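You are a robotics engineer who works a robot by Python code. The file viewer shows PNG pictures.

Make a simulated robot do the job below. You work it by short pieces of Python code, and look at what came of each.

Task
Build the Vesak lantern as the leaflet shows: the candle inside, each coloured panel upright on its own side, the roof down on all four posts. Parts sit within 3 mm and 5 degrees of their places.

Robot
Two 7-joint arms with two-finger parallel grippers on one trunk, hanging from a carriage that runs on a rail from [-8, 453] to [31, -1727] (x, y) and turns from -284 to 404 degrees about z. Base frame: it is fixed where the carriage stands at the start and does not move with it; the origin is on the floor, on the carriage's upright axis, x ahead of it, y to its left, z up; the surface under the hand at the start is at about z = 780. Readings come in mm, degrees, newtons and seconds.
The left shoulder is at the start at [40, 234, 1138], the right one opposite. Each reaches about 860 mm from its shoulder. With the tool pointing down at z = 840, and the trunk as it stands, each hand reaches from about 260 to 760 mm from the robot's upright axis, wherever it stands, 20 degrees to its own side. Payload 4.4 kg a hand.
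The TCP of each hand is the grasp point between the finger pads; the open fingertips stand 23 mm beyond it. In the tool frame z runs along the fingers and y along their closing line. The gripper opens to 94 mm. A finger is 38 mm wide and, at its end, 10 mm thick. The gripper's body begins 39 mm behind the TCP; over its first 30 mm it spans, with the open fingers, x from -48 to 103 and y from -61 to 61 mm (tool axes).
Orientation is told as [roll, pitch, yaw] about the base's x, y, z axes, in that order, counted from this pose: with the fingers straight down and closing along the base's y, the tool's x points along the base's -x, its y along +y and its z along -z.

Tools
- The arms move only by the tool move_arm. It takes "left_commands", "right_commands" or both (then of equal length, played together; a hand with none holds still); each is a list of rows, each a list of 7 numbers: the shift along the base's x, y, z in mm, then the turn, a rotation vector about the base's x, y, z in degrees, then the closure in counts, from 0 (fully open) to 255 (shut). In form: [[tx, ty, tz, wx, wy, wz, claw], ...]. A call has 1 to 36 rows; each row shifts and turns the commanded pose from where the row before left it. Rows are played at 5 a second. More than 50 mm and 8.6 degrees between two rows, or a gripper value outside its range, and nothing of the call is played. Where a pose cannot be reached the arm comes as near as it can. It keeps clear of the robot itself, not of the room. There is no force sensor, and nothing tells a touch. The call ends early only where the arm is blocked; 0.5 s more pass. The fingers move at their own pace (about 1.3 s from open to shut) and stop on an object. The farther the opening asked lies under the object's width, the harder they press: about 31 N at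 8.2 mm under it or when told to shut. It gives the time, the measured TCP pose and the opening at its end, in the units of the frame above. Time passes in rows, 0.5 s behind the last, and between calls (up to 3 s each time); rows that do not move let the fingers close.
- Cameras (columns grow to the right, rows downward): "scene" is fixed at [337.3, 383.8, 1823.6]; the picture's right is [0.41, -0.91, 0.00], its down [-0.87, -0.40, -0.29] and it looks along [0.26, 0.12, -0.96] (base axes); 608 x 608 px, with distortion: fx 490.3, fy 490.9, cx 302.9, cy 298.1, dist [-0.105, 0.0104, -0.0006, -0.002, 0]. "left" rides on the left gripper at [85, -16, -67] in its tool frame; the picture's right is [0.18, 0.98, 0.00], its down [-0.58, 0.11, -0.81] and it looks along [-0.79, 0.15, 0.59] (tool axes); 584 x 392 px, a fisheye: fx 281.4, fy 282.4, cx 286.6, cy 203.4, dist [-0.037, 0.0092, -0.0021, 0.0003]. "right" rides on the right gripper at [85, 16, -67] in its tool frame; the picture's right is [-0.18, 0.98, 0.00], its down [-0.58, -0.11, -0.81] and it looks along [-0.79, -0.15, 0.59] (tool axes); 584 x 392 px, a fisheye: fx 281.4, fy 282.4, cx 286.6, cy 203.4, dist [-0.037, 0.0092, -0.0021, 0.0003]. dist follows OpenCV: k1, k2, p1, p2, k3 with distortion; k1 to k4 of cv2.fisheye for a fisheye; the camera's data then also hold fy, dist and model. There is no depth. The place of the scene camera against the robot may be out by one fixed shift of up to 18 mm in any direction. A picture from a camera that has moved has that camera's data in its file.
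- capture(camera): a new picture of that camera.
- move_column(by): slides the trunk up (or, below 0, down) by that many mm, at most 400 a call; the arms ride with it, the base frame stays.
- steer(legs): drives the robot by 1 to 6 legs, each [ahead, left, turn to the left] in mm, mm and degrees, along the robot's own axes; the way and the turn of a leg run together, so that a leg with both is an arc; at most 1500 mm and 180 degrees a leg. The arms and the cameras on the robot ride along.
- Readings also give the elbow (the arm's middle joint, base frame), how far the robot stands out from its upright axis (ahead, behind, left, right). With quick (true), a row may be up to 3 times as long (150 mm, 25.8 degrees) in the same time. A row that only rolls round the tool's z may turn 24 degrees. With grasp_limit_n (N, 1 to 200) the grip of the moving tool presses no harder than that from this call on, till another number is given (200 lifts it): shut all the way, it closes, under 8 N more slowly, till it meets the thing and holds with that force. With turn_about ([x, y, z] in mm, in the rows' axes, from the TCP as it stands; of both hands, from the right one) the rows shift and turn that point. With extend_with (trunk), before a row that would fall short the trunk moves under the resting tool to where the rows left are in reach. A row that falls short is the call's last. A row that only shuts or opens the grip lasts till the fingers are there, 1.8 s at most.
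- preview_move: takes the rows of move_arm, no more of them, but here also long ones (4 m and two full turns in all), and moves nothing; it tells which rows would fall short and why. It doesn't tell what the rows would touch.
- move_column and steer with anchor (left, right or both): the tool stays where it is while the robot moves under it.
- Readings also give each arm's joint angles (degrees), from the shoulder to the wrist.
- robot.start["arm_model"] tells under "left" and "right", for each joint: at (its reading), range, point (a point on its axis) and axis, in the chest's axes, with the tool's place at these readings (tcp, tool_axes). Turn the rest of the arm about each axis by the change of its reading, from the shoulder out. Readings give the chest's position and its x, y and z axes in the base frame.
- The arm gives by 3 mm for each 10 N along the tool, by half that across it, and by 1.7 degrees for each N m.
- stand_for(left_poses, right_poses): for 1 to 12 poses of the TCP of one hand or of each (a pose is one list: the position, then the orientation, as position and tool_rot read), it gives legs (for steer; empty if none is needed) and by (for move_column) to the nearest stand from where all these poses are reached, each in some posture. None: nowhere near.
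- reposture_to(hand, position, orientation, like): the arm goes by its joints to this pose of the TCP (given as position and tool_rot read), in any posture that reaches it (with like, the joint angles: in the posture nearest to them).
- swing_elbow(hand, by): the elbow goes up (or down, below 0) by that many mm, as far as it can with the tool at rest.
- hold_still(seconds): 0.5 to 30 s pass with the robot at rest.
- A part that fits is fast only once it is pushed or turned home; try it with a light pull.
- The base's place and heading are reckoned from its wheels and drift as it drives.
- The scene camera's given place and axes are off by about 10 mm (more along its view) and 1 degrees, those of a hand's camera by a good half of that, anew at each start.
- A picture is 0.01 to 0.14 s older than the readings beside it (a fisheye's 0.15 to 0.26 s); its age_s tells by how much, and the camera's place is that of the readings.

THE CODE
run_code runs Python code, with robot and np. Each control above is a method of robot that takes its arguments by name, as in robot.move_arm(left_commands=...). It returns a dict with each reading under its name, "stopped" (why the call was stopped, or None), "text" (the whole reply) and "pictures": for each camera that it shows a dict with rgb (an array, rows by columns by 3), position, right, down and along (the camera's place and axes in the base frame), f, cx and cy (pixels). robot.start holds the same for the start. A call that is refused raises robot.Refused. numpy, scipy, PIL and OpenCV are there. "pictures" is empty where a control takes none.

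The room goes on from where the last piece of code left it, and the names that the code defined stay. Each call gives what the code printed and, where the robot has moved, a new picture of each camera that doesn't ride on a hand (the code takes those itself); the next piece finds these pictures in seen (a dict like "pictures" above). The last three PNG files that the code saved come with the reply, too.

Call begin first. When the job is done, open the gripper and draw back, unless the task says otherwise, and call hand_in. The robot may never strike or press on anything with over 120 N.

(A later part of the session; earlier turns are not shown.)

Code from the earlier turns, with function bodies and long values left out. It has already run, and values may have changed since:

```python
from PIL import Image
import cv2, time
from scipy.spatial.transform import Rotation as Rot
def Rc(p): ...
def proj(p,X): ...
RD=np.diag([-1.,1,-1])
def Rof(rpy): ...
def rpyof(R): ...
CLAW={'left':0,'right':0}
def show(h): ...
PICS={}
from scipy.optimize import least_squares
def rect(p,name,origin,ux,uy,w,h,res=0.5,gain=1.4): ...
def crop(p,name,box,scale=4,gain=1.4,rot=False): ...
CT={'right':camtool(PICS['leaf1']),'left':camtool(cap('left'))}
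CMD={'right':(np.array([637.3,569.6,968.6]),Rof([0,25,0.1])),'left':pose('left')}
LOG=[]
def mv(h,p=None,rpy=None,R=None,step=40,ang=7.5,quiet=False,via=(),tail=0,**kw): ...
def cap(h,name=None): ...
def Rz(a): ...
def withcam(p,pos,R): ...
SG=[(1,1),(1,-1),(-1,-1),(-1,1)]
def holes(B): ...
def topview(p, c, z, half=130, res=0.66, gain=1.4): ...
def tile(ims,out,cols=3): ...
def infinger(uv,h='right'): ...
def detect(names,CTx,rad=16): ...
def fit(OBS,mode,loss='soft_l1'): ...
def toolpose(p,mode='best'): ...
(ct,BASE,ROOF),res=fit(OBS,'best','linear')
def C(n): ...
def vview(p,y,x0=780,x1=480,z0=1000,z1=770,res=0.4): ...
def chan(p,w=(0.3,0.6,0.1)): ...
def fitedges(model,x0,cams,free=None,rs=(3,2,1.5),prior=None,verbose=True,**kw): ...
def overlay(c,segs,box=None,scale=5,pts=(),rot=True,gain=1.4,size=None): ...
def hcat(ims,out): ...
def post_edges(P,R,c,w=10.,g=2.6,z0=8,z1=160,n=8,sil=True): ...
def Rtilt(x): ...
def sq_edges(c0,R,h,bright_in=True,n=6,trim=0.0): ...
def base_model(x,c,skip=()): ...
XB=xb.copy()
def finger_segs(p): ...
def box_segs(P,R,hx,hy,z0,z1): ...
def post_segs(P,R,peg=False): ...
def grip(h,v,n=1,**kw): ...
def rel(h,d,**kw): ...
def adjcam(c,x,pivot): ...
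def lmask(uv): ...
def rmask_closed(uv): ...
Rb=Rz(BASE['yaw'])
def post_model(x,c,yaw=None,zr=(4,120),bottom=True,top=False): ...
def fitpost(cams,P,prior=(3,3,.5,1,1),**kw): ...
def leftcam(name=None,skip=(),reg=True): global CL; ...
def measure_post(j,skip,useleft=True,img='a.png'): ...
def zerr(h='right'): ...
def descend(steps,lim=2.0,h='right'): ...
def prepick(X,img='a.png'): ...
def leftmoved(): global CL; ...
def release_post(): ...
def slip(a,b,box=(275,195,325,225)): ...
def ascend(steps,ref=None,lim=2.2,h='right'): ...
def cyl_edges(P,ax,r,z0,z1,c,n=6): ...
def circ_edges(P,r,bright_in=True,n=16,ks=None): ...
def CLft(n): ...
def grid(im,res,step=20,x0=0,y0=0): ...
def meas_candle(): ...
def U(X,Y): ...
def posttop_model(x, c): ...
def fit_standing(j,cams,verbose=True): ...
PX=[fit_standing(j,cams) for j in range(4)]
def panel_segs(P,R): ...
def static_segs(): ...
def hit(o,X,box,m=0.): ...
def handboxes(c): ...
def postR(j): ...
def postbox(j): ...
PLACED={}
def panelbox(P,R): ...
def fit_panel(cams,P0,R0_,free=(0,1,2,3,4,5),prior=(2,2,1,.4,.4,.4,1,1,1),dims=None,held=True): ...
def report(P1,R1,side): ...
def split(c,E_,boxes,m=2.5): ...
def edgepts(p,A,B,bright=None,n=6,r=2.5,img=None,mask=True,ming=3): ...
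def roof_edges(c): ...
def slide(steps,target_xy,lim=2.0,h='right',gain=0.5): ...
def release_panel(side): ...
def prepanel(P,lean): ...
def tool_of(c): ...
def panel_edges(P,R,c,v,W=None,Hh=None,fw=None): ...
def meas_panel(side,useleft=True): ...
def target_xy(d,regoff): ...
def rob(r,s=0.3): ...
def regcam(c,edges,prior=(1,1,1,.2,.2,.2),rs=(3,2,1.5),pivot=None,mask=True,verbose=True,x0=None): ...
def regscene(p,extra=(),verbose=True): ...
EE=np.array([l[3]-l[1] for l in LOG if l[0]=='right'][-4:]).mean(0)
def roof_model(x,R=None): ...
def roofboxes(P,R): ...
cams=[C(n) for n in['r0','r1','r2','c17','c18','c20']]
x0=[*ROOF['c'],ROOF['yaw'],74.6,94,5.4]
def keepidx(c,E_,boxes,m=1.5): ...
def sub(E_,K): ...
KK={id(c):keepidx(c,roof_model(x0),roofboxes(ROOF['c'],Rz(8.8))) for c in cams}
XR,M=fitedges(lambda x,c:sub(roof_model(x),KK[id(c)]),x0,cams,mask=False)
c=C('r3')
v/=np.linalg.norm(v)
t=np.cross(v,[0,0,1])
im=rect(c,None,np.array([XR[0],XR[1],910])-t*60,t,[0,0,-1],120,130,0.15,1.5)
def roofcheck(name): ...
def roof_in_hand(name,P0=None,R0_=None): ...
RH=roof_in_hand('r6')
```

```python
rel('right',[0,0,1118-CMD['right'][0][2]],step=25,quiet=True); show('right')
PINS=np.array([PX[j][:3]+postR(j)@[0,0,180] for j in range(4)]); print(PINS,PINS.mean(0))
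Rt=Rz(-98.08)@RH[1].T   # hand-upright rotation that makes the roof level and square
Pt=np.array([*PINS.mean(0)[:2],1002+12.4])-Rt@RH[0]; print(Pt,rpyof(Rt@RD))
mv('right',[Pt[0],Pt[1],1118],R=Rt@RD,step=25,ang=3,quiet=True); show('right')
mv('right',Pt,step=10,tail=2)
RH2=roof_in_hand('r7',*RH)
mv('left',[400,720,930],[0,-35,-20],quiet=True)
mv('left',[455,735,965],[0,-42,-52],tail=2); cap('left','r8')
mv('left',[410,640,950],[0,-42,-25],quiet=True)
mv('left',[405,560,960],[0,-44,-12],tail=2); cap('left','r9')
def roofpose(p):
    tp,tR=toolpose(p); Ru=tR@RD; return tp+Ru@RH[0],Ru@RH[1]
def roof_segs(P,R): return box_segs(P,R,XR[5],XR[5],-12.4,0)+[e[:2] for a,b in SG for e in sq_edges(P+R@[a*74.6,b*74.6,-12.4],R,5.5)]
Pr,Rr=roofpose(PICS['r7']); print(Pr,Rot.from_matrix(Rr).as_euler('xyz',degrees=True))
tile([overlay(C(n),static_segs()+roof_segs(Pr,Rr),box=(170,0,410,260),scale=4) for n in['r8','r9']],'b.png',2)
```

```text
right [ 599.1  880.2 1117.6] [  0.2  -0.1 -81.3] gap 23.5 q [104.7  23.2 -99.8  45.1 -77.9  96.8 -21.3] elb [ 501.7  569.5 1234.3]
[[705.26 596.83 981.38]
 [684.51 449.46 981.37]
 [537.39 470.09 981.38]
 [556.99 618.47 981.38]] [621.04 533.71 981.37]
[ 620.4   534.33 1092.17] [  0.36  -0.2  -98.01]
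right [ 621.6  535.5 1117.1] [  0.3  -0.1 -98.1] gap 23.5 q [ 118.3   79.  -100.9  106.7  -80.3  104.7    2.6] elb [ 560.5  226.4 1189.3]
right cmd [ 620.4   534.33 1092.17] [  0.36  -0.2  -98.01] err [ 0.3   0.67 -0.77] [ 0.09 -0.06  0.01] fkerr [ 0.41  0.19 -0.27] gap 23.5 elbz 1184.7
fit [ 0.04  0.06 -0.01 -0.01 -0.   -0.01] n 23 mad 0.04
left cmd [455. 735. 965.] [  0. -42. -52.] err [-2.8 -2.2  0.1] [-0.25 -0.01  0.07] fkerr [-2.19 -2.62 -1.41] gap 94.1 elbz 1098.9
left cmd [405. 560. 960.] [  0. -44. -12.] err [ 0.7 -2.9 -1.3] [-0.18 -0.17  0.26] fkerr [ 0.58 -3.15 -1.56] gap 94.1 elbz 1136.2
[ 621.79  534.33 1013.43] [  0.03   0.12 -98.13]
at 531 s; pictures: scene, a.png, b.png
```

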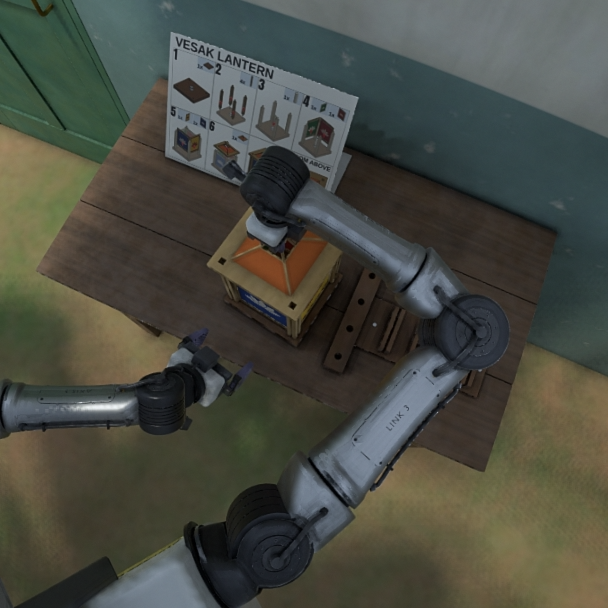

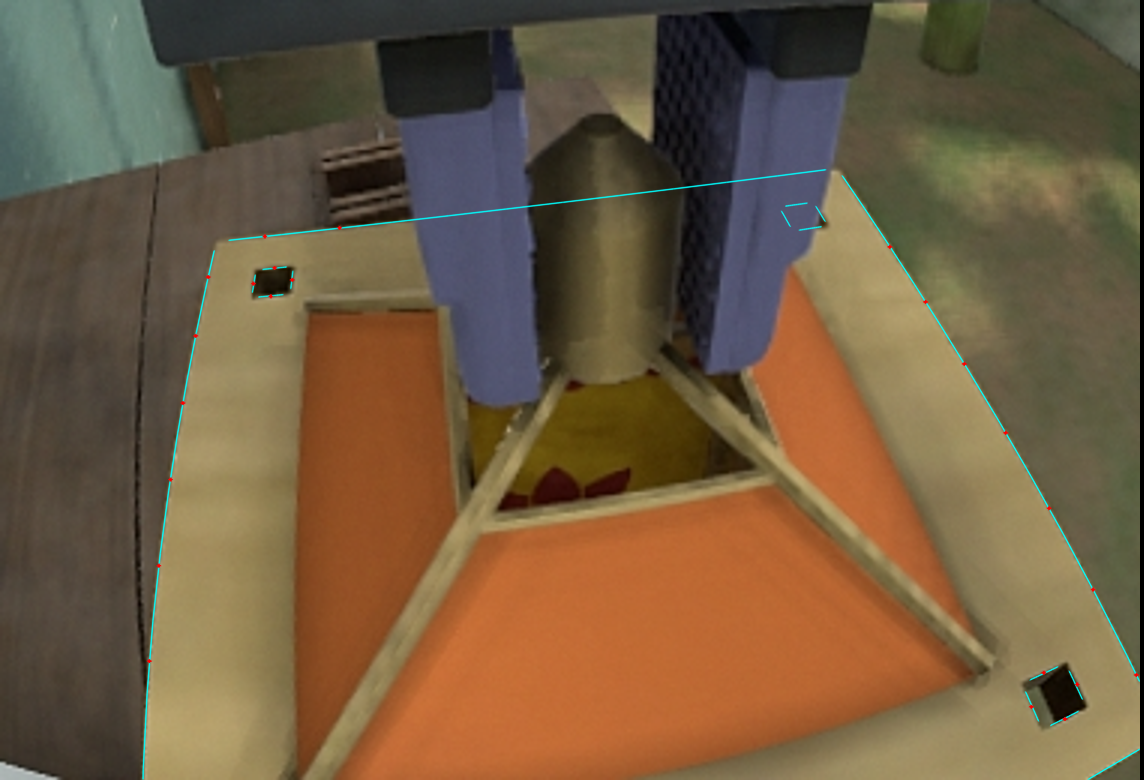

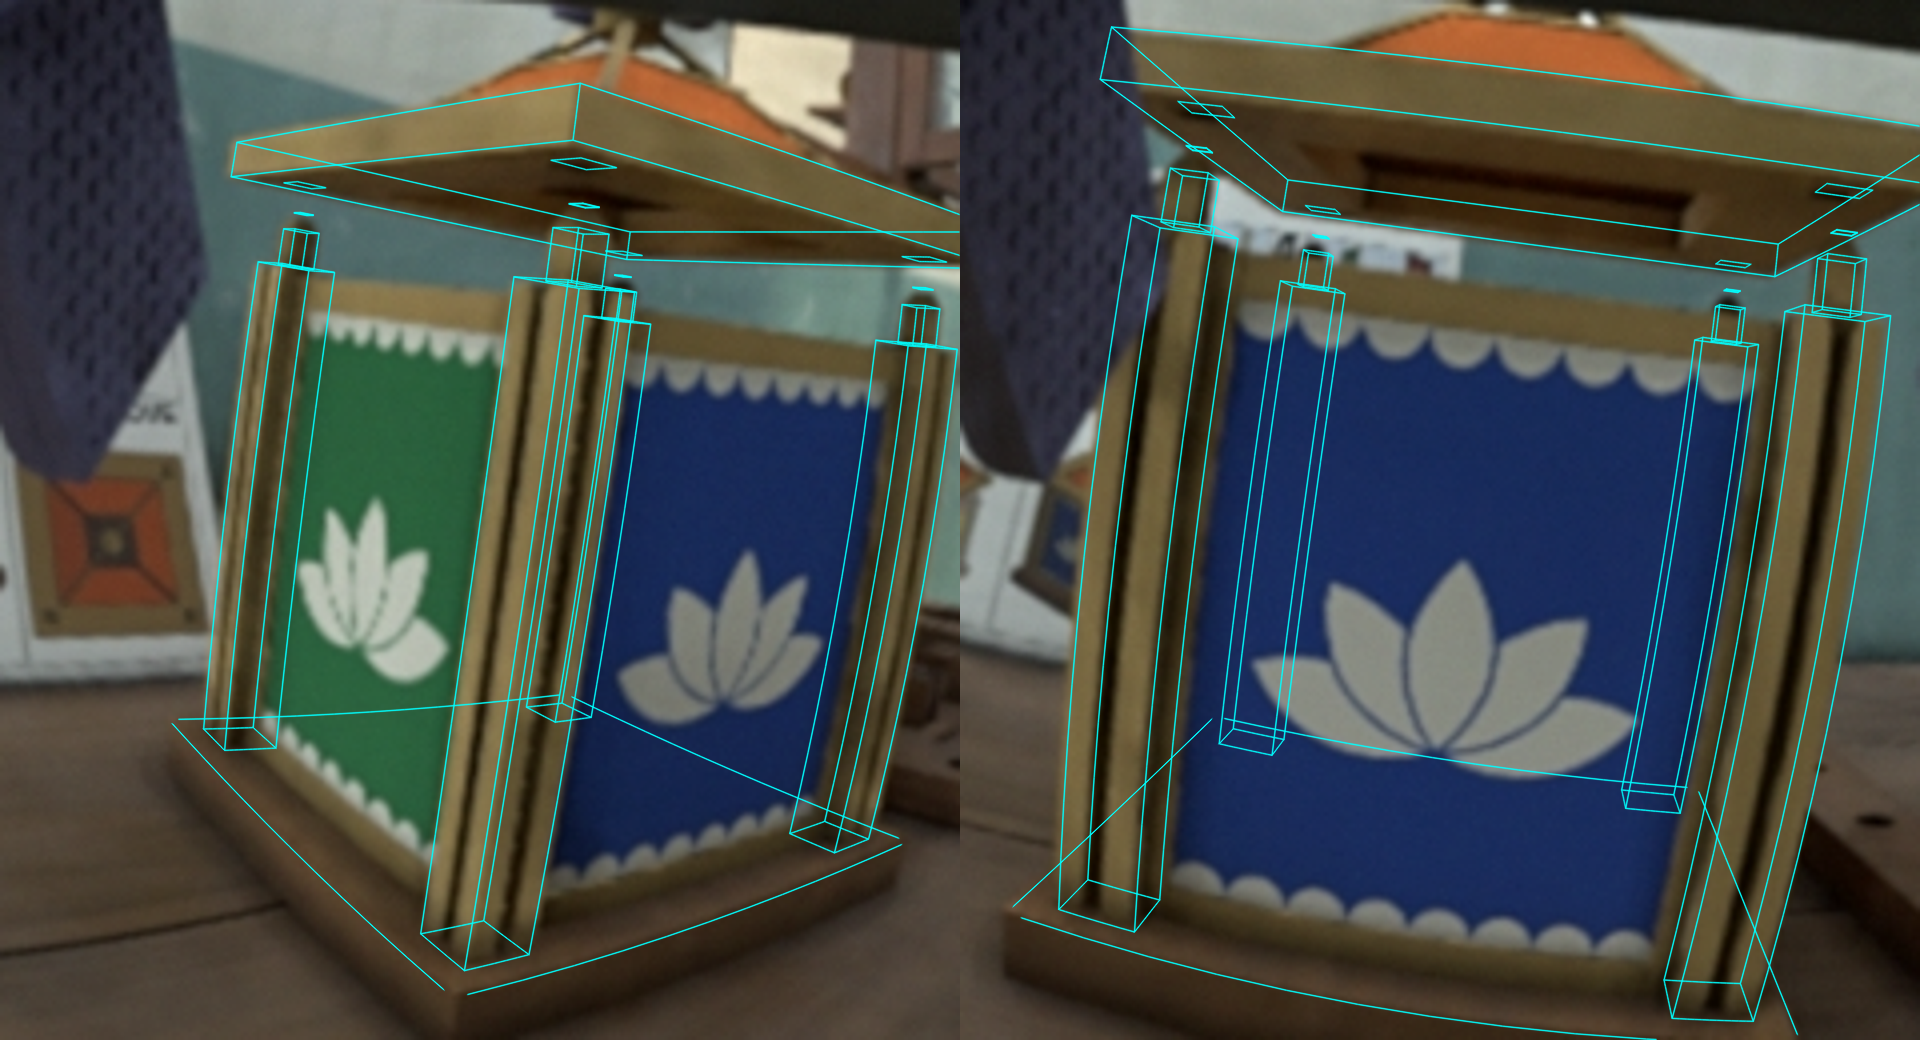

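```python
EL=np.array([-1.1,-2.0,-1.1]); CMD['left']=(CMD['left'][0]+EL,CMD['left'][1])
for n in['r8','r9']: PICS[n]['cmd']=(PICS[n]['cmd'][0]+EL,PICS[n]['cmd'][1])
TH=12.4
def roof_side_edges(P,R,v,th=TH):
    E_=[]; h=XR[5]; X=lambda a:P+R@np.array(a)
    vis=[v@Rz(90*k)[:,0]>h for k in range(4)]
    for k in range(4):
        nr=Rz(90*k)[:,0]; t=Rz(90*k)[:,1]; lo=np.array([0,0,-th])
        if vis[k]:
            E_.append((X(nr*h-t*(h-4)),X(nr*h+t*(h-4)),None,8))
            E_.append((X(nr*h-t*(h-4)+lo),X(nr*h+t*(h-4)+lo),None,8))
        elif v[2]<-th: E_.append((X(nr*h-t*(h-4)+lo),X(nr*h+t*(h-4)+lo),None,8))
        if vis[k]!=vis[(k+1)%4]:
            for _ in range(3): E_.append((X((nr+t)*h+[0,0,-1.5]),X((nr+t)*h+[0,0,1.5-th]),None,1))
    return E_
def meas_roof(names,out='a.png'):
    p=cap('right','last'); Pr,Rr=roofpose(p)
    ex=[(Pr,Rr,(-95,-95,-TH),(95,95,0))]; cams=[regscene(PICS[n],ex) for n in names]
    info={}
    for c in cams:
        v=Rr.T@(c['position']-Pr); info[id(c)]=(v,keepidx(c,roof_side_edges(Pr,Rr,v),[postbox(j) for j in range(4)]))
    mk=lambda x:(Pr+x[:3],Rtilt(x[3:6])@Rr)
    x,M=fitedges(lambda x,c:sub(roof_side_edges(*mk(x),info[id(c)][0],TH+x[6]),info[id(c)][1]),np.zeros(7),cams,prior=(1.5,1.5,1,.2,.2,.4,.5),mask=False)
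    P1,R1=mk(x)
    for lab,(P,R) in(('kinematic',(Pr,Rr)),('vision',(P1,R1))):
        Hs=np.array([P+R@Rz(90)@[a*74.6,b*74.6,-TH] for a,b in SG]); print(lab,'centre off',(Hs-PINS).mean(0)[:2],'underside z',Hs[:,2],'per pin',(Hs-PINS)[:,:2].round(1).tolist())
    ims=[]
    for i,c in enumerate(cams):
        u=proj(c,[s_[0] for s_ in roof_segs(P1,R1)]+list(PINS-[0,0,25])); lo=u.min(0).astype(int)-5; hi=u.max(0).astype(int)+5
        ims.append(overlay(c,static_segs()+roof_segs(P1,R1),box=(*lo,*hi),scale=6,pts=[m[3] for m in M if m[0]==i]))
    W_=max(i.shape[1] for i in ims); Image.fromarray(np.vstack([np.pad(i,((0,4),(0,W_-i.shape[1]),(0,0))) for i in ims])).save(out)
    return P1,R1,cams
P1,R1,cams=meas_roof(['r8','r9'])
for j in(0,2,3):
    P=PX[j][:3]
    for c in cams: c['_P']=P
    def model(x,c):
        E_=[]; R=Rtilt([x[0],x[1],0])@Rb; v=Rb.T@(c['position']-P)
        for k in range(4):
            nrm=Rz(90*k)[:,0]; t=Rz(90*k)[:,1]
            if (v@nrm-10)/np.hypot(v[0],v[1])<0.55 or nrm[:2]@np.array(SG[j])<0: continue
            if j==0 and (k==0 or c is cams[1]): continue
            for sg in(1,-1):
                a=nrm*10+t*2.45*sg; E_.append((P+R@(a+[0,0,10]),P+R@(a+[0,0,150]),R@t*sg,8))
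        return E_
    x,M=fitedges(model,PX[j][3:5],cams,prior=(1,1),mask=False,verbose=False); print('post',j,'lean',x,'was',PX[j][3:5])
```

```text
reg left [ 0.04  0.65 -0.22  0.2   0.01  0.01] n 40 mad 0.18
reg left [ 0.24 -0.52 -0.19 -0.02  0.07 -0.08] n 33 mad 0.29
fit [ 1.63  0.92  0.18 -0.15 -0.19  0.11  1.33] n 70 mad 0.09
kinematic centre off [0.46 0.82] underside z [1000.77 1000.48 1000.41 1000.7 ] per pin [[0.6, 1.0], [0.3, 0.7], [-0.3, 1.1], [1.2, 0.4]]
vision centre off [2.14 1.71] underside z [1001.08 1001.09 1000.47 1000.45] per pin [[2.2, 2.1], [2.2, 1.7], [1.5, 1.8], [2.7, 1.2]]
post 0 lean [0.06 0.05] was [0.06 0.05]
post 2 lean [0.5  0.65] was [0.16 0.08]
post 3 lean [-0.04 -0.12] was [-0.03 -0.12]
at 531 s; pictures: a.png
```

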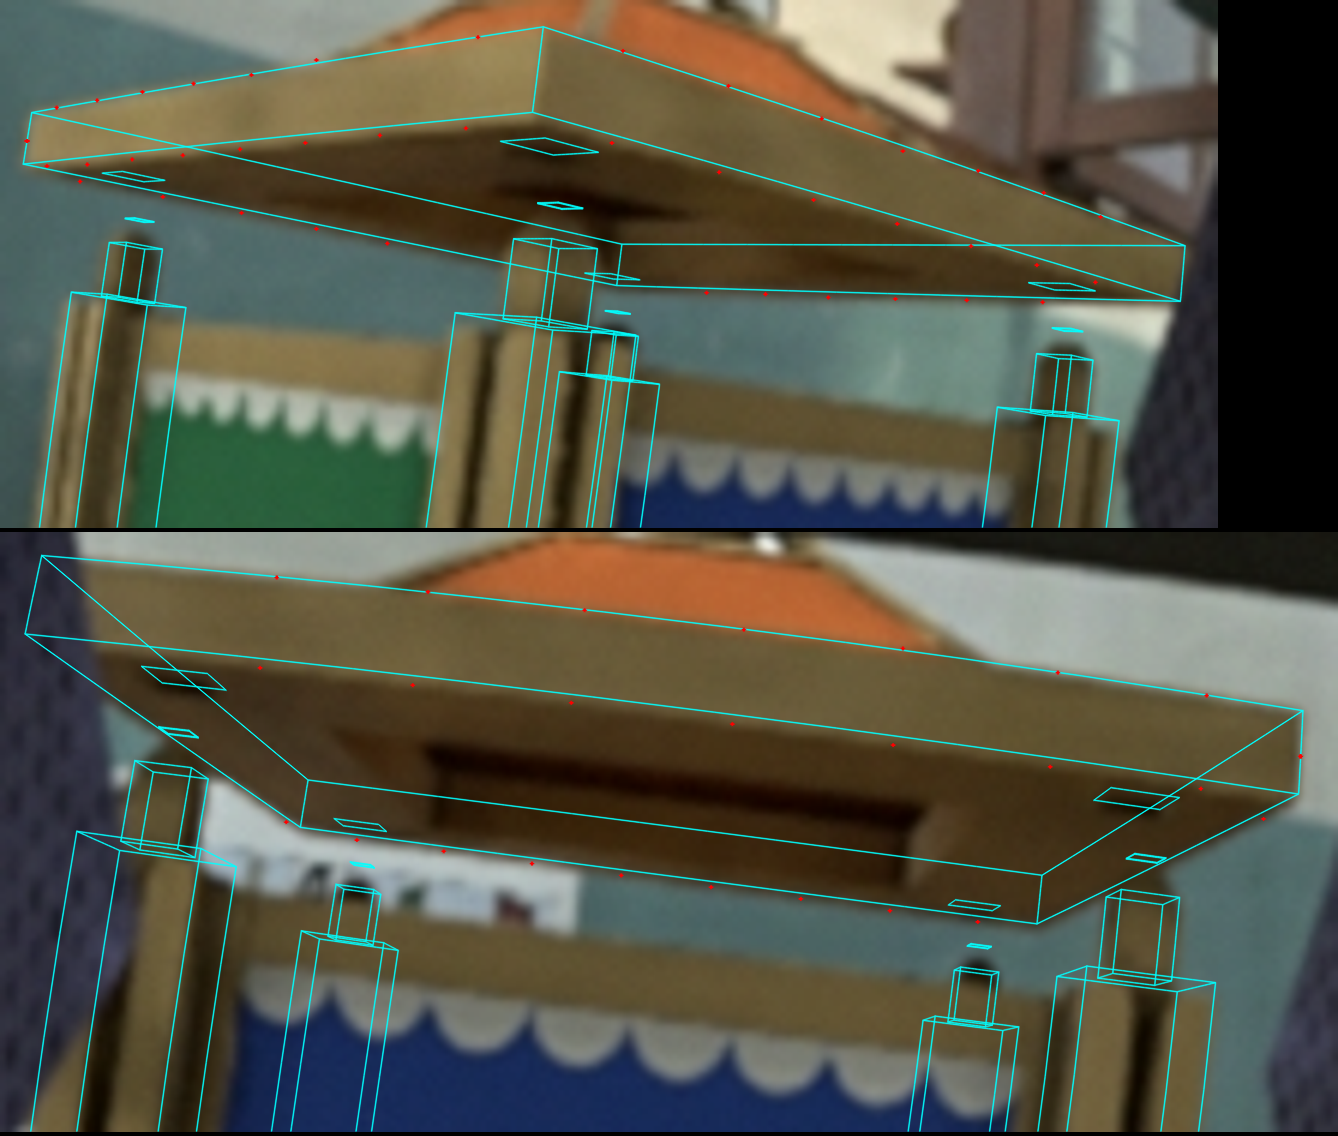

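```python
mv('left',[375,565,985],[0,-38,-16],tail=2,quiet=True); cap('left','r10')
mv('left',[400,680,985],[0,-38,-38],tail=2,quiet=True); cap('left','r11')
mv('left',[470,775,985],[0,-38,-58],tail=2,quiet=True); cap('left','r12')
TH=13.8
def joint(names,out='a.png',pins_visible=True):
    p=cap('right','last'); Pr,Rr=roofpose(p); cams=[regscene(PICS[n],[(Pr,Rr,(-95,-95,-TH),(95,95,0))],False) for n in names]; c0=[C(n) for n in names]
    def edges(x,c):
        o=np.array(c['position']); E_=[]; tag=[]
        for j in range(4):
            P=PX[j][:3]; R=Rtilt([x[7+2*j],x[8+2*j],0])@postR(j); v=Rb.T@(o-P)
            for k in range(4):
                nr=Rz(90*k)[:,0]; t=Rz(90*k)[:,1]
                if (v@nr-10)/np.hypot(v[0],v[1])>0.5 and nr[:2]@np.array(SG[j])>0:
                    for sg in(1,-1):
                        a=nr*10+t*2.45*sg; E_.append((P+R@(a+[0,0,10]),P+R@(a+[0,0,160]),R@t*sg,6)); tag.append(j)
                if pins_visible and (v@nr>4.65)!=(v@t>4.65):
                    a=(nr+t)*4.65
                    for _ in range(2): E_.append((P+R@(a+[0,0,173]),P+R@(a+[0,0,181]),None,1)); tag.append(j)
        L=[e for e in base_model(XB,None,(0,1,2,3)) if e]; E_+=L; tag+=[-1]*len(L)
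        L=roof_side_edges(Pr+x[:3],Rtilt(x[3:6])@Rr,Rr.T@(o-Pr),TH+x[6]); E_+=L; tag+=[-2]*len(L)
        return E_,tag
    x=np.zeros(15+6*len(cams)); KS=[]
    for i,c in enumerate(cams):
        x[15+6*i:18+6*i]=c['position']-c0[i]['position']; x[18+6*i:21+6*i]=Rot.from_matrix(Rc(c)@Rc(c0[i]).T).as_rotvec(degrees=True)
        E_,tag=edges(x,c); K=[]
        for ei,e in enumerate(E_):
            bx=[(PX[j][:3],postR(j),(-10,-10,0),(10,10,170)) for j in range(4) if j!=tag[ei]]+[(PX[j][:3],postR(j),(-5,-5,170),(5,5,188)) for j in range(4) if j!=tag[ei]]+[panelbox(*v_) for v_ in PLACED.values()]
            if tag[ei]!=-2: bx.append((Pr,Rr,(-94,-94,-TH),(94,94,0)))
            K+=[(ei,k) for _,k in keepidx(c,[e],bx,m=0.8)]
        KS.append(K)
    pr=np.r_[1.5,1.5,1,.2,.2,.4,.4,[.25]*8,[.9,.9,.6,.17,.17,.17]*len(cams)]
    cam=lambda x,i:adjcam(c0[i],x[15+6*i:21+6*i],np.array(c0[i]['position']))
    for r in(3,2,1.5):
        MM=[]
        for i,c in enumerate(cams):
            cc=cam(x,i); img=chan(cc); S=sub(edges(x,c)[0],KS[i]); m=[]
            for k,e in enumerate(S):
                for t,uv,nn,g in edgepts(cc,e[0],e[1],e[2],1,r,img,mask=False): m.append((k,uv,nn))
            MM.append((np.array([a[0] for a in m]),np.array([a[1] for a in m]),np.array([a[2] for a in m])))
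        cache={}
        def f(z):
            res=[]
            for i,c in enumerate(cams):
                key=(i,z[:15].tobytes())
                if key not in cache: cache[key]=np.array([(e[0]+e[1])/2 for e in sub(edges(z,c)[0],KS[i])])
                res.append(rob(((proj(cam(z,i),cache[key][MM[i][0]])-MM[i][1])*MM[i][2]).sum(1),0.5)*0.6)
            return np.concatenate(res+[z/pr*0.3])
        o=least_squares(f,x,max_nfev=12); x=o.x
    sd=np.sqrt(np.diag(np.linalg.inv(o.jac.T@o.jac)))*0.3
    print('roof',x[:7],'sd',sd[:7],'leans',x[7:15],[len(m[0]) for m in MM])
    pins=np.array([PX[j][:3]+Rtilt([x[7+2*j],x[8+2*j],0])@postR(j)@[0,0,180] for j in range(4)])
    P1,R1=Pr+x[:3],Rtilt(x[3:6])@Rr
    for lab,(P,R) in(('kinematic',(Pr,Rr)),('vision',(P1,R1))):
        Hs=np.array([P+R@Rz(90)@[a*74.6,b*74.6,-TH] for a,b in SG]); print(lab,'centre off',(Hs-pins).mean(0)[:2],'underside z',Hs[:,2],'per pin',(Hs-pins)[:,:2].round(1).tolist())
    ims=[]
    for i in range(len(cams))[-3:]:
        c=cam(x,i); sg=box_segs(P1,R1,XR[5],XR[5],-TH,0)+sum([box_segs(q,Rb,4.65,4.65,-9,2) for q in pins],[])
        u=proj(c,[s_[0] for s_ in sg]+list(pins-[0,0,25])); lo=u.min(0).astype(int)-5; hi=u.max(0).astype(int)+5
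        ims.append(overlay(c,sg,box=(*lo,*hi),scale=6,pts=MM[i][1]))
    W_=max(i.shape[1] for i in ims); Image.fromarray(np.vstack([np.pad(i,((0,4),(0,W_-i.shape[1]),(0,0))) for i in ims])).save(out)
    return (Hs-pins).mean(0)[:2],P1,R1,pins
t0=time.time(); d,P1,R1,pins=joint(['r8','r9','r10','r11','r12']); print(time.time()-t0)
```

```text
roof [-0.    1.66 -0.28 -0.06 -0.23 -0.1  -0.05] sd [0.76 0.49 0.28 0.06 0.06 0.16 0.11] leans [-0.21 -0.    0.08  0.04  0.06 -0.18  0.05  0.06] [99, 64, 82, 93, 100]
kinematic centre off [1.17 0.57] underside z [999.36 999.06 998.95 999.25] per pin [[1.3, 0.1], [0.8, 0.7], [0.9, 1.1], [1.7, 0.4]]
vision centre off [1.22 2.21] underside z [999.36 999.14 998.41 998.63] per pin [[1.5, 1.6], [0.7, 2.2], [0.8, 2.9], [1.9, 2.1]]
11.053286790847778
at 535 s; pictures: scene, a.png
```

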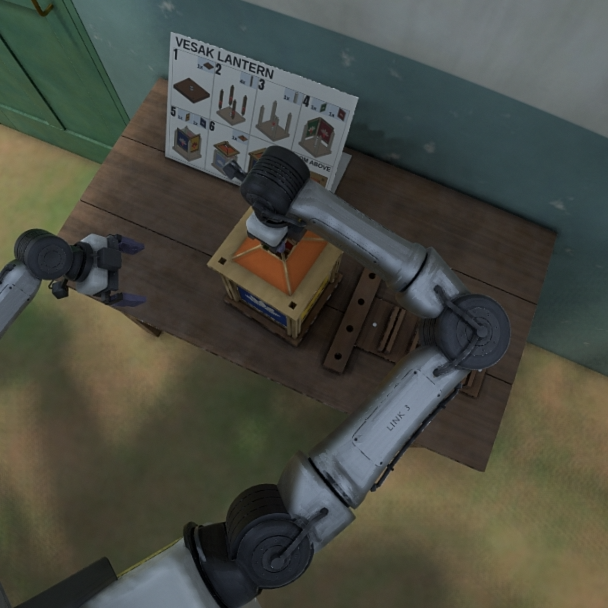

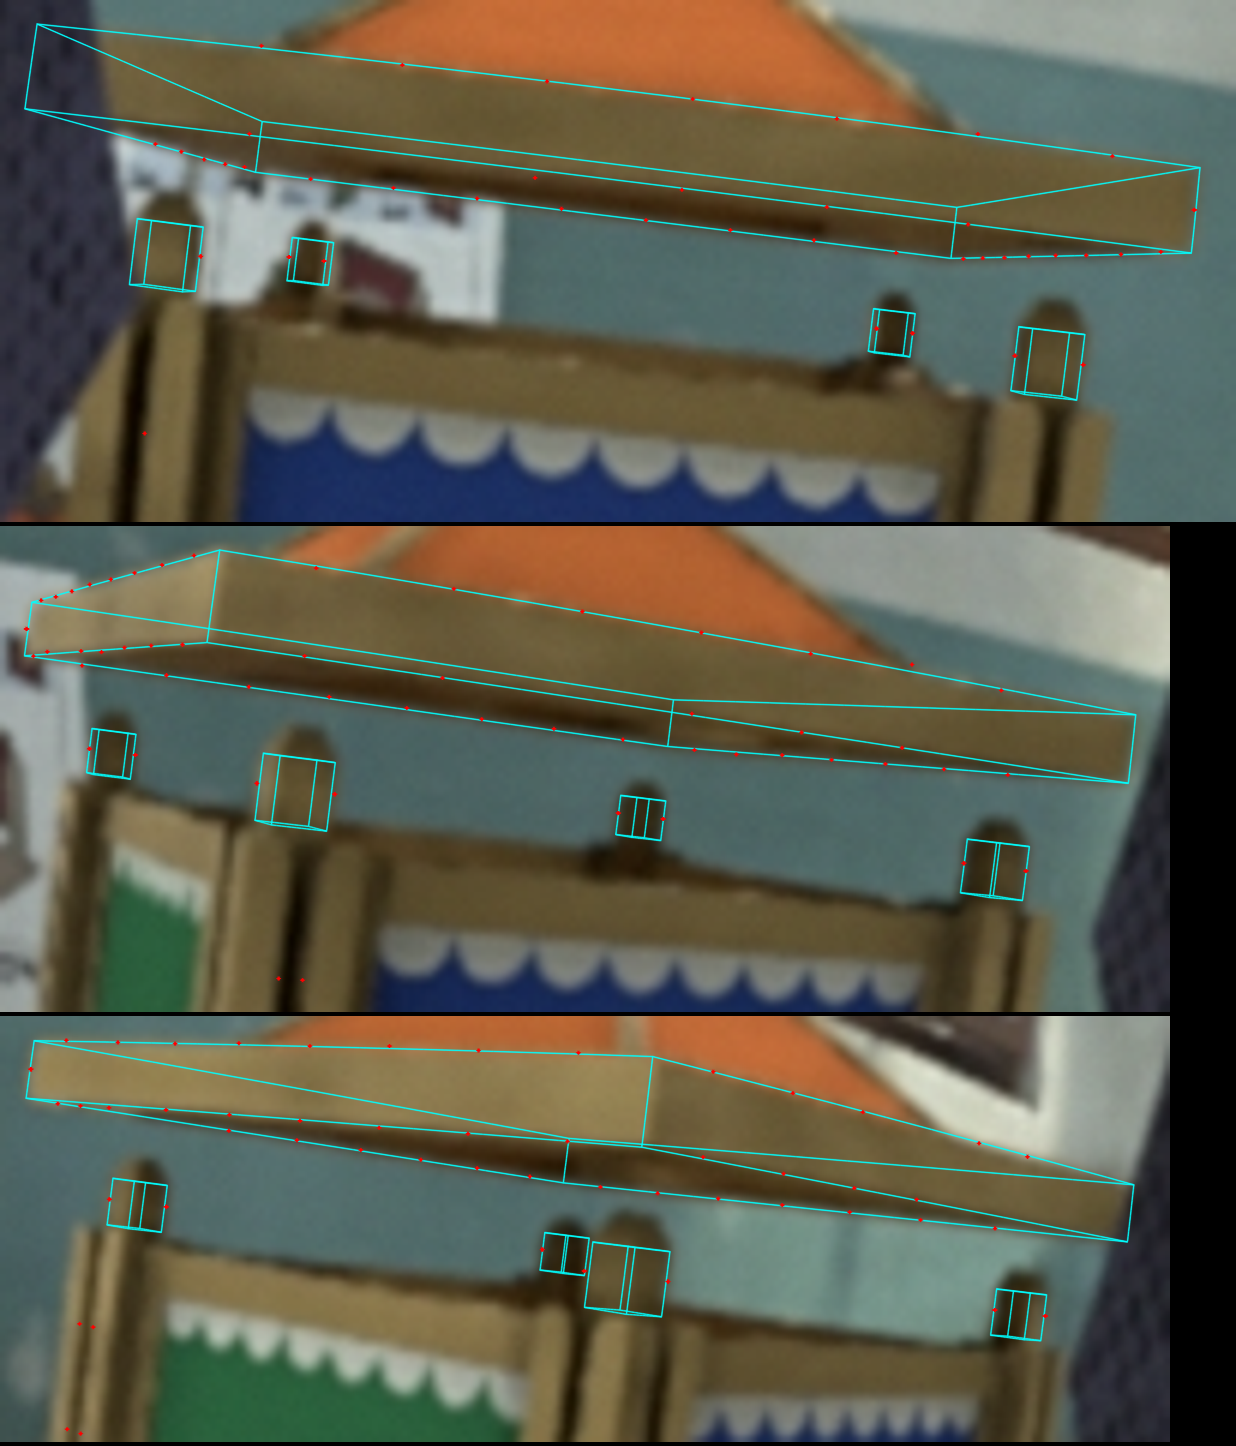

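```python
mv('right',CMD['right'][0]+[-1.4,-1.8,-8.5],R=Rtilt([0,0.12,0.05])@CMD['right'][1],step=4,tail=2)
cap('left','r13')
mv('left',[400,680,985],[0,-38,-38],tail=2,quiet=True); cap('left','r14')
mv('left',[365,575,985],[0,-38,-14],tail=2,quiet=True); cap('left','r15')
d,P1,R1,pins=joint(['r13','r14','r15'])
```

```text
right cmd [ 619.    532.53 1083.67] [  0.24  -0.21 -97.96] err [-0.6   0.37 -0.07] [ 0.08 -0.28 -0.04] fkerr [ 0.02  1.18 -1.07] gap 23.5 elbz 1179.2
roof [ 0.33  1.06 -0.58 -0.08 -0.22  0.03  0.12] sd [1.02 0.63 0.32 0.08 0.08 0.22 0.15] leans [-0.16 -0.03  0.04  0.04  0.02 -0.16  0.01  0.11] [93, 90, 81]
kinematic centre off [-1.26 -1.1 ] underside z [991.63 991.24 991.2  991.6 ] per pin [[-1.0, -1.4], [-1.6, -1.1], [-1.6, -0.6], [-0.9, -1.3]]
vision centre off [-0.87 -0.06] underside z [991.29 991.02 990.39 990.66] per pin [[-0.6, -0.3], [-1.2, 0.0], [-1.1, 0.4], [-0.5, -0.3]]
at 538 s; pictures: scene, a.png
```

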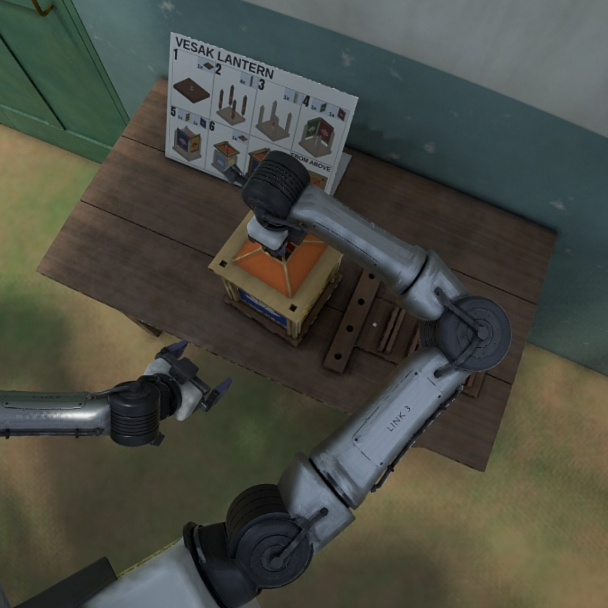

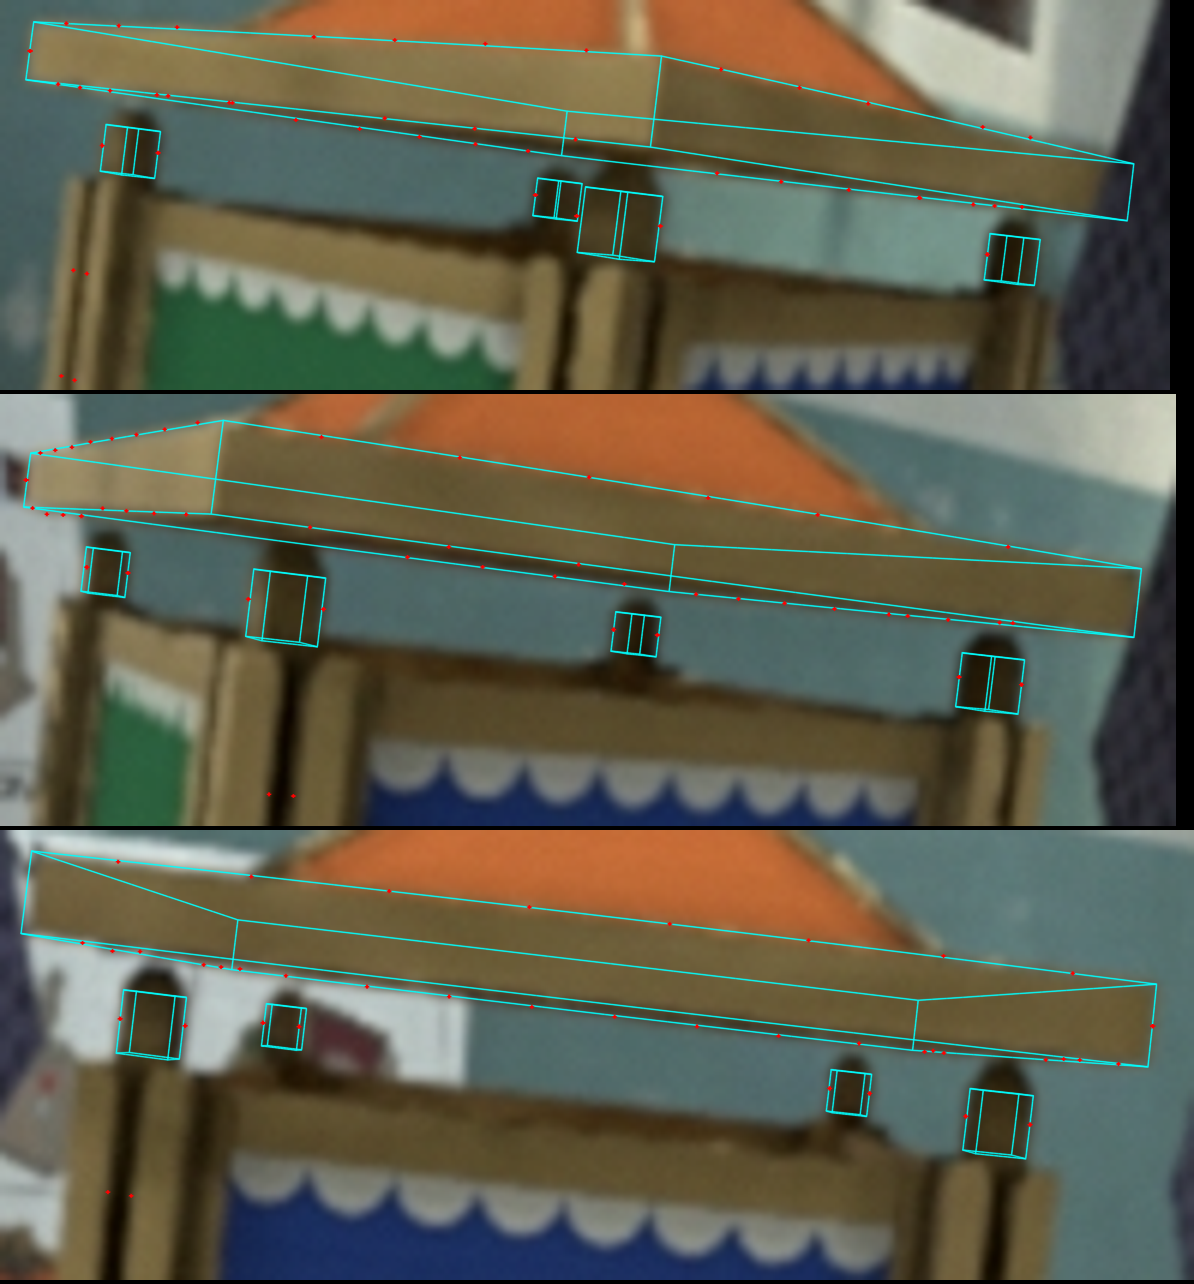

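```python
rel('right',[0.6,0.1,0],quiet=True)
descend([3,2,2,2,2,3,3,2,2,2,2],lim=2.6)
RH2=roof_in_hand('r16',*RH)
crop(cap('left','r17'),'b.png',(160,0,420,260),4,1.4,True);
```

```text
start [ 619.6   532.63 1083.67] [ 0.59  0.45 -0.11] [1.12 0.41 0.09]
z 1080.7 mean [-0.28 -0.52  0.41] fk [ 0.08 -0.02  0.19] gap 23.5
z 1078.7 mean [ 0.3  -0.88 -0.34] fk [ 0.   -0.97 -0.19] gap 23.5
z 1076.7 mean [-0.15 -0.07  0.41] fk [-0.35 -0.71 -0.17] gap 23.5
z 1074.7 mean [-0.48 -0.27  0.37] fk [-0.32 -0.94  0.28] gap 23.5
z 1072.7 mean [-0.25 -0.41  0.66] fk [-0.14 -0.5   0.36] gap 23.5
z 1069.7 mean [0.85 0.01 0.66] fk [ 0.63 -0.41 -0.04] gap 23.5
z 1066.7 mean [ 0.28  0.02 -0.85] fk [ 0.22 -0.62 -1.16] gap 23.5
z 1064.7 mean [-0.61 -0.45  0.43] fk [-0.08 -0.4   0.12] gap 23.5
z 1062.7 mean [ 0.12 -0.27  0.07] fk [-0.23 -0.84 -0.01] gap 23.5
z 1060.7 mean [ 0.31 -0.02  1.67] fk [-0.85  0.37  1.79] gap 23.5
z 1058.7 mean [ 0.28 -0.    3.64] fk [-0.78  0.42  3.71] gap 23.5
resistance
fit [-0.12  0.07 -0.03  0.06 -0.07  0.04] n 23 mad 0.05
at 545 s; pictures: scene, a.png, b.png
```

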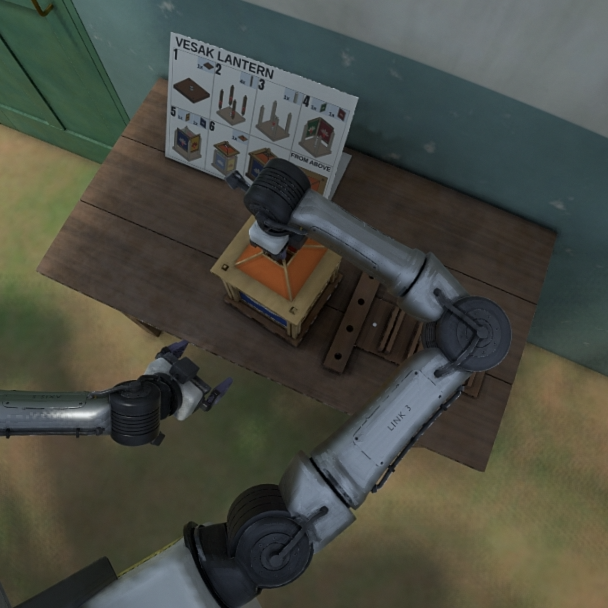

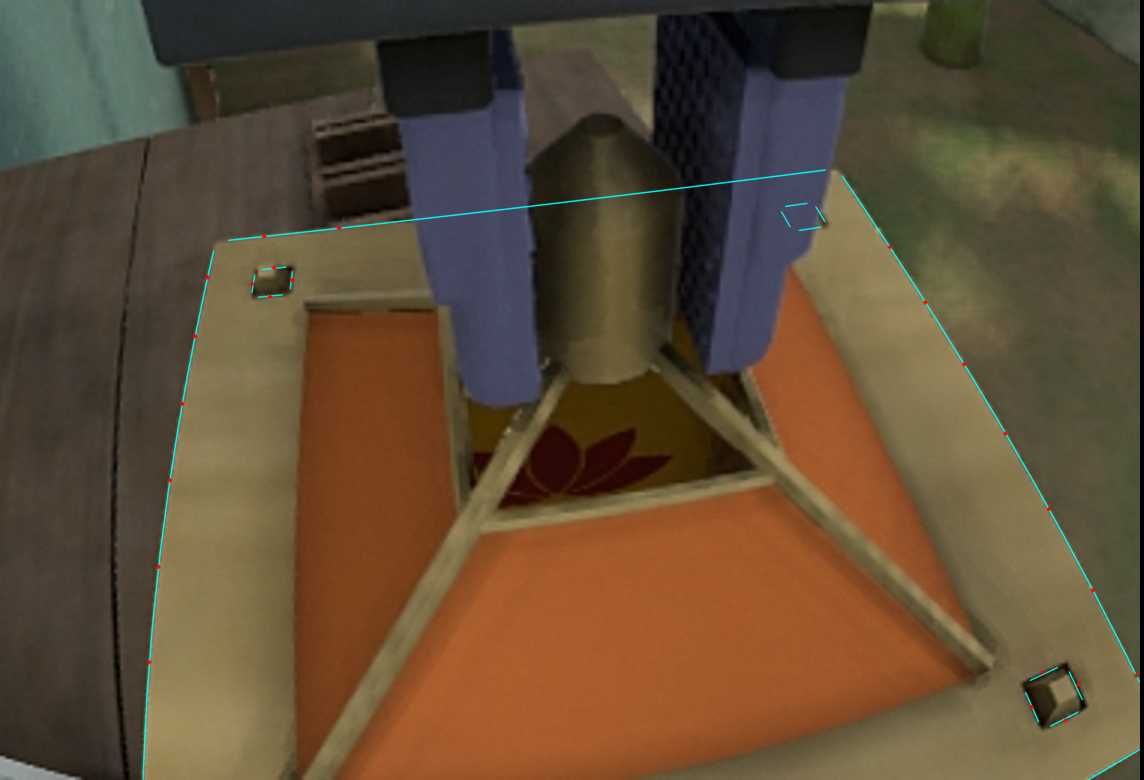

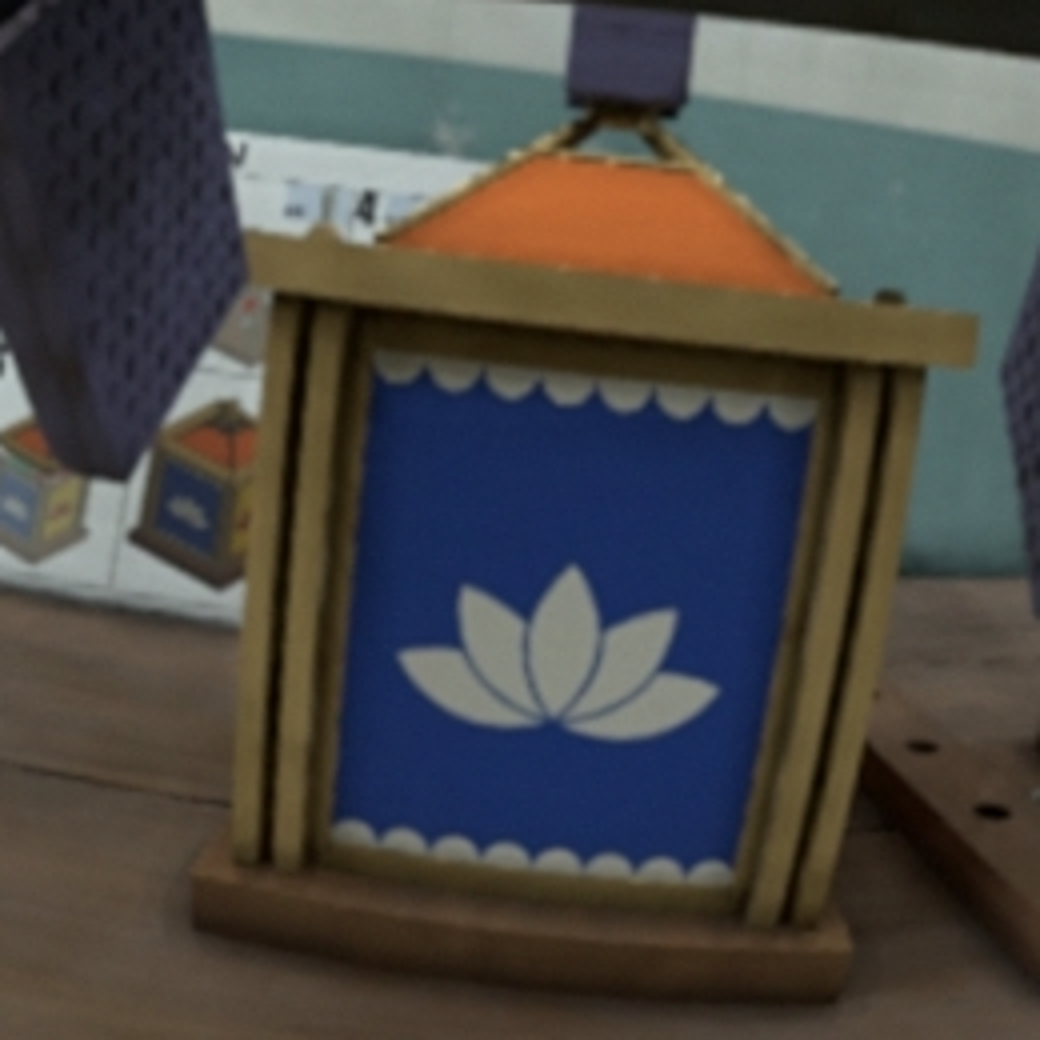

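```python
rel('right',[0,0,3],step=3,quiet=True)
grip('right',110,3)
rel('right',[0,0,25],step=10,quiet=True); rel('right',[0,0,50],step=25,quiet=True)
CLAW['right']=0
mv('right',[640,545,1150],[0,20,-98],tail=2); cap('right','f0'); show('right')
mv('right',[625,540,1140],[0,10,-8],tail=2); cap('right','f1'); show('right')
mv('left',[455,760,960],[0,-33,-52],tail=2,quiet=True,via=[([400,680,985],Rof([0,-38,-38]))]); cap('left','f2')
tile([np.array(crop(PICS[n],None,(130,0,450,260),3,1.3,True)) for n in['f0','f1','f2']],'a.png',2)
```

```text
gap 53.3 err [ 0.1   0.27 -0.37] fkerr [ 0.14  0.53 -0.02]
right cmd [ 640.  545. 1150.] [  0.  20. -98.] err [ 0.9 -1.3 -0.1] [-0.1   0.01 -0.1 ] fkerr [ 0.43 -0.53 -0.79] gap 93.4 elbz 1178.0
right [ 640.9  543.7 1149.9] [  0.   19.9 -98.1] gap 93.4 q [114.9  84.  -91.5 106.2 -79.9  91.7  -1.7] elb [ 550.2  200.4 1178. ]
right cmd [ 625.  540. 1140.] [-0. 10. -8.] err [ 0.2  1.1 -0.3] [ 0.04  0.3  -0.1 ] fkerr [ 0.05  1.69 -1.7 ] gap 93.4 elbz 1192.1
right [ 625.2  541.1 1139.7] [ 0.  10.3 -8.1] gap 93.4 q [112.3  77.  -92.5  98.8 -71.1 108.5 -89.5] elb [ 562.7  240.3 1192.1]
at 555 s; pictures: scene, a.png
```

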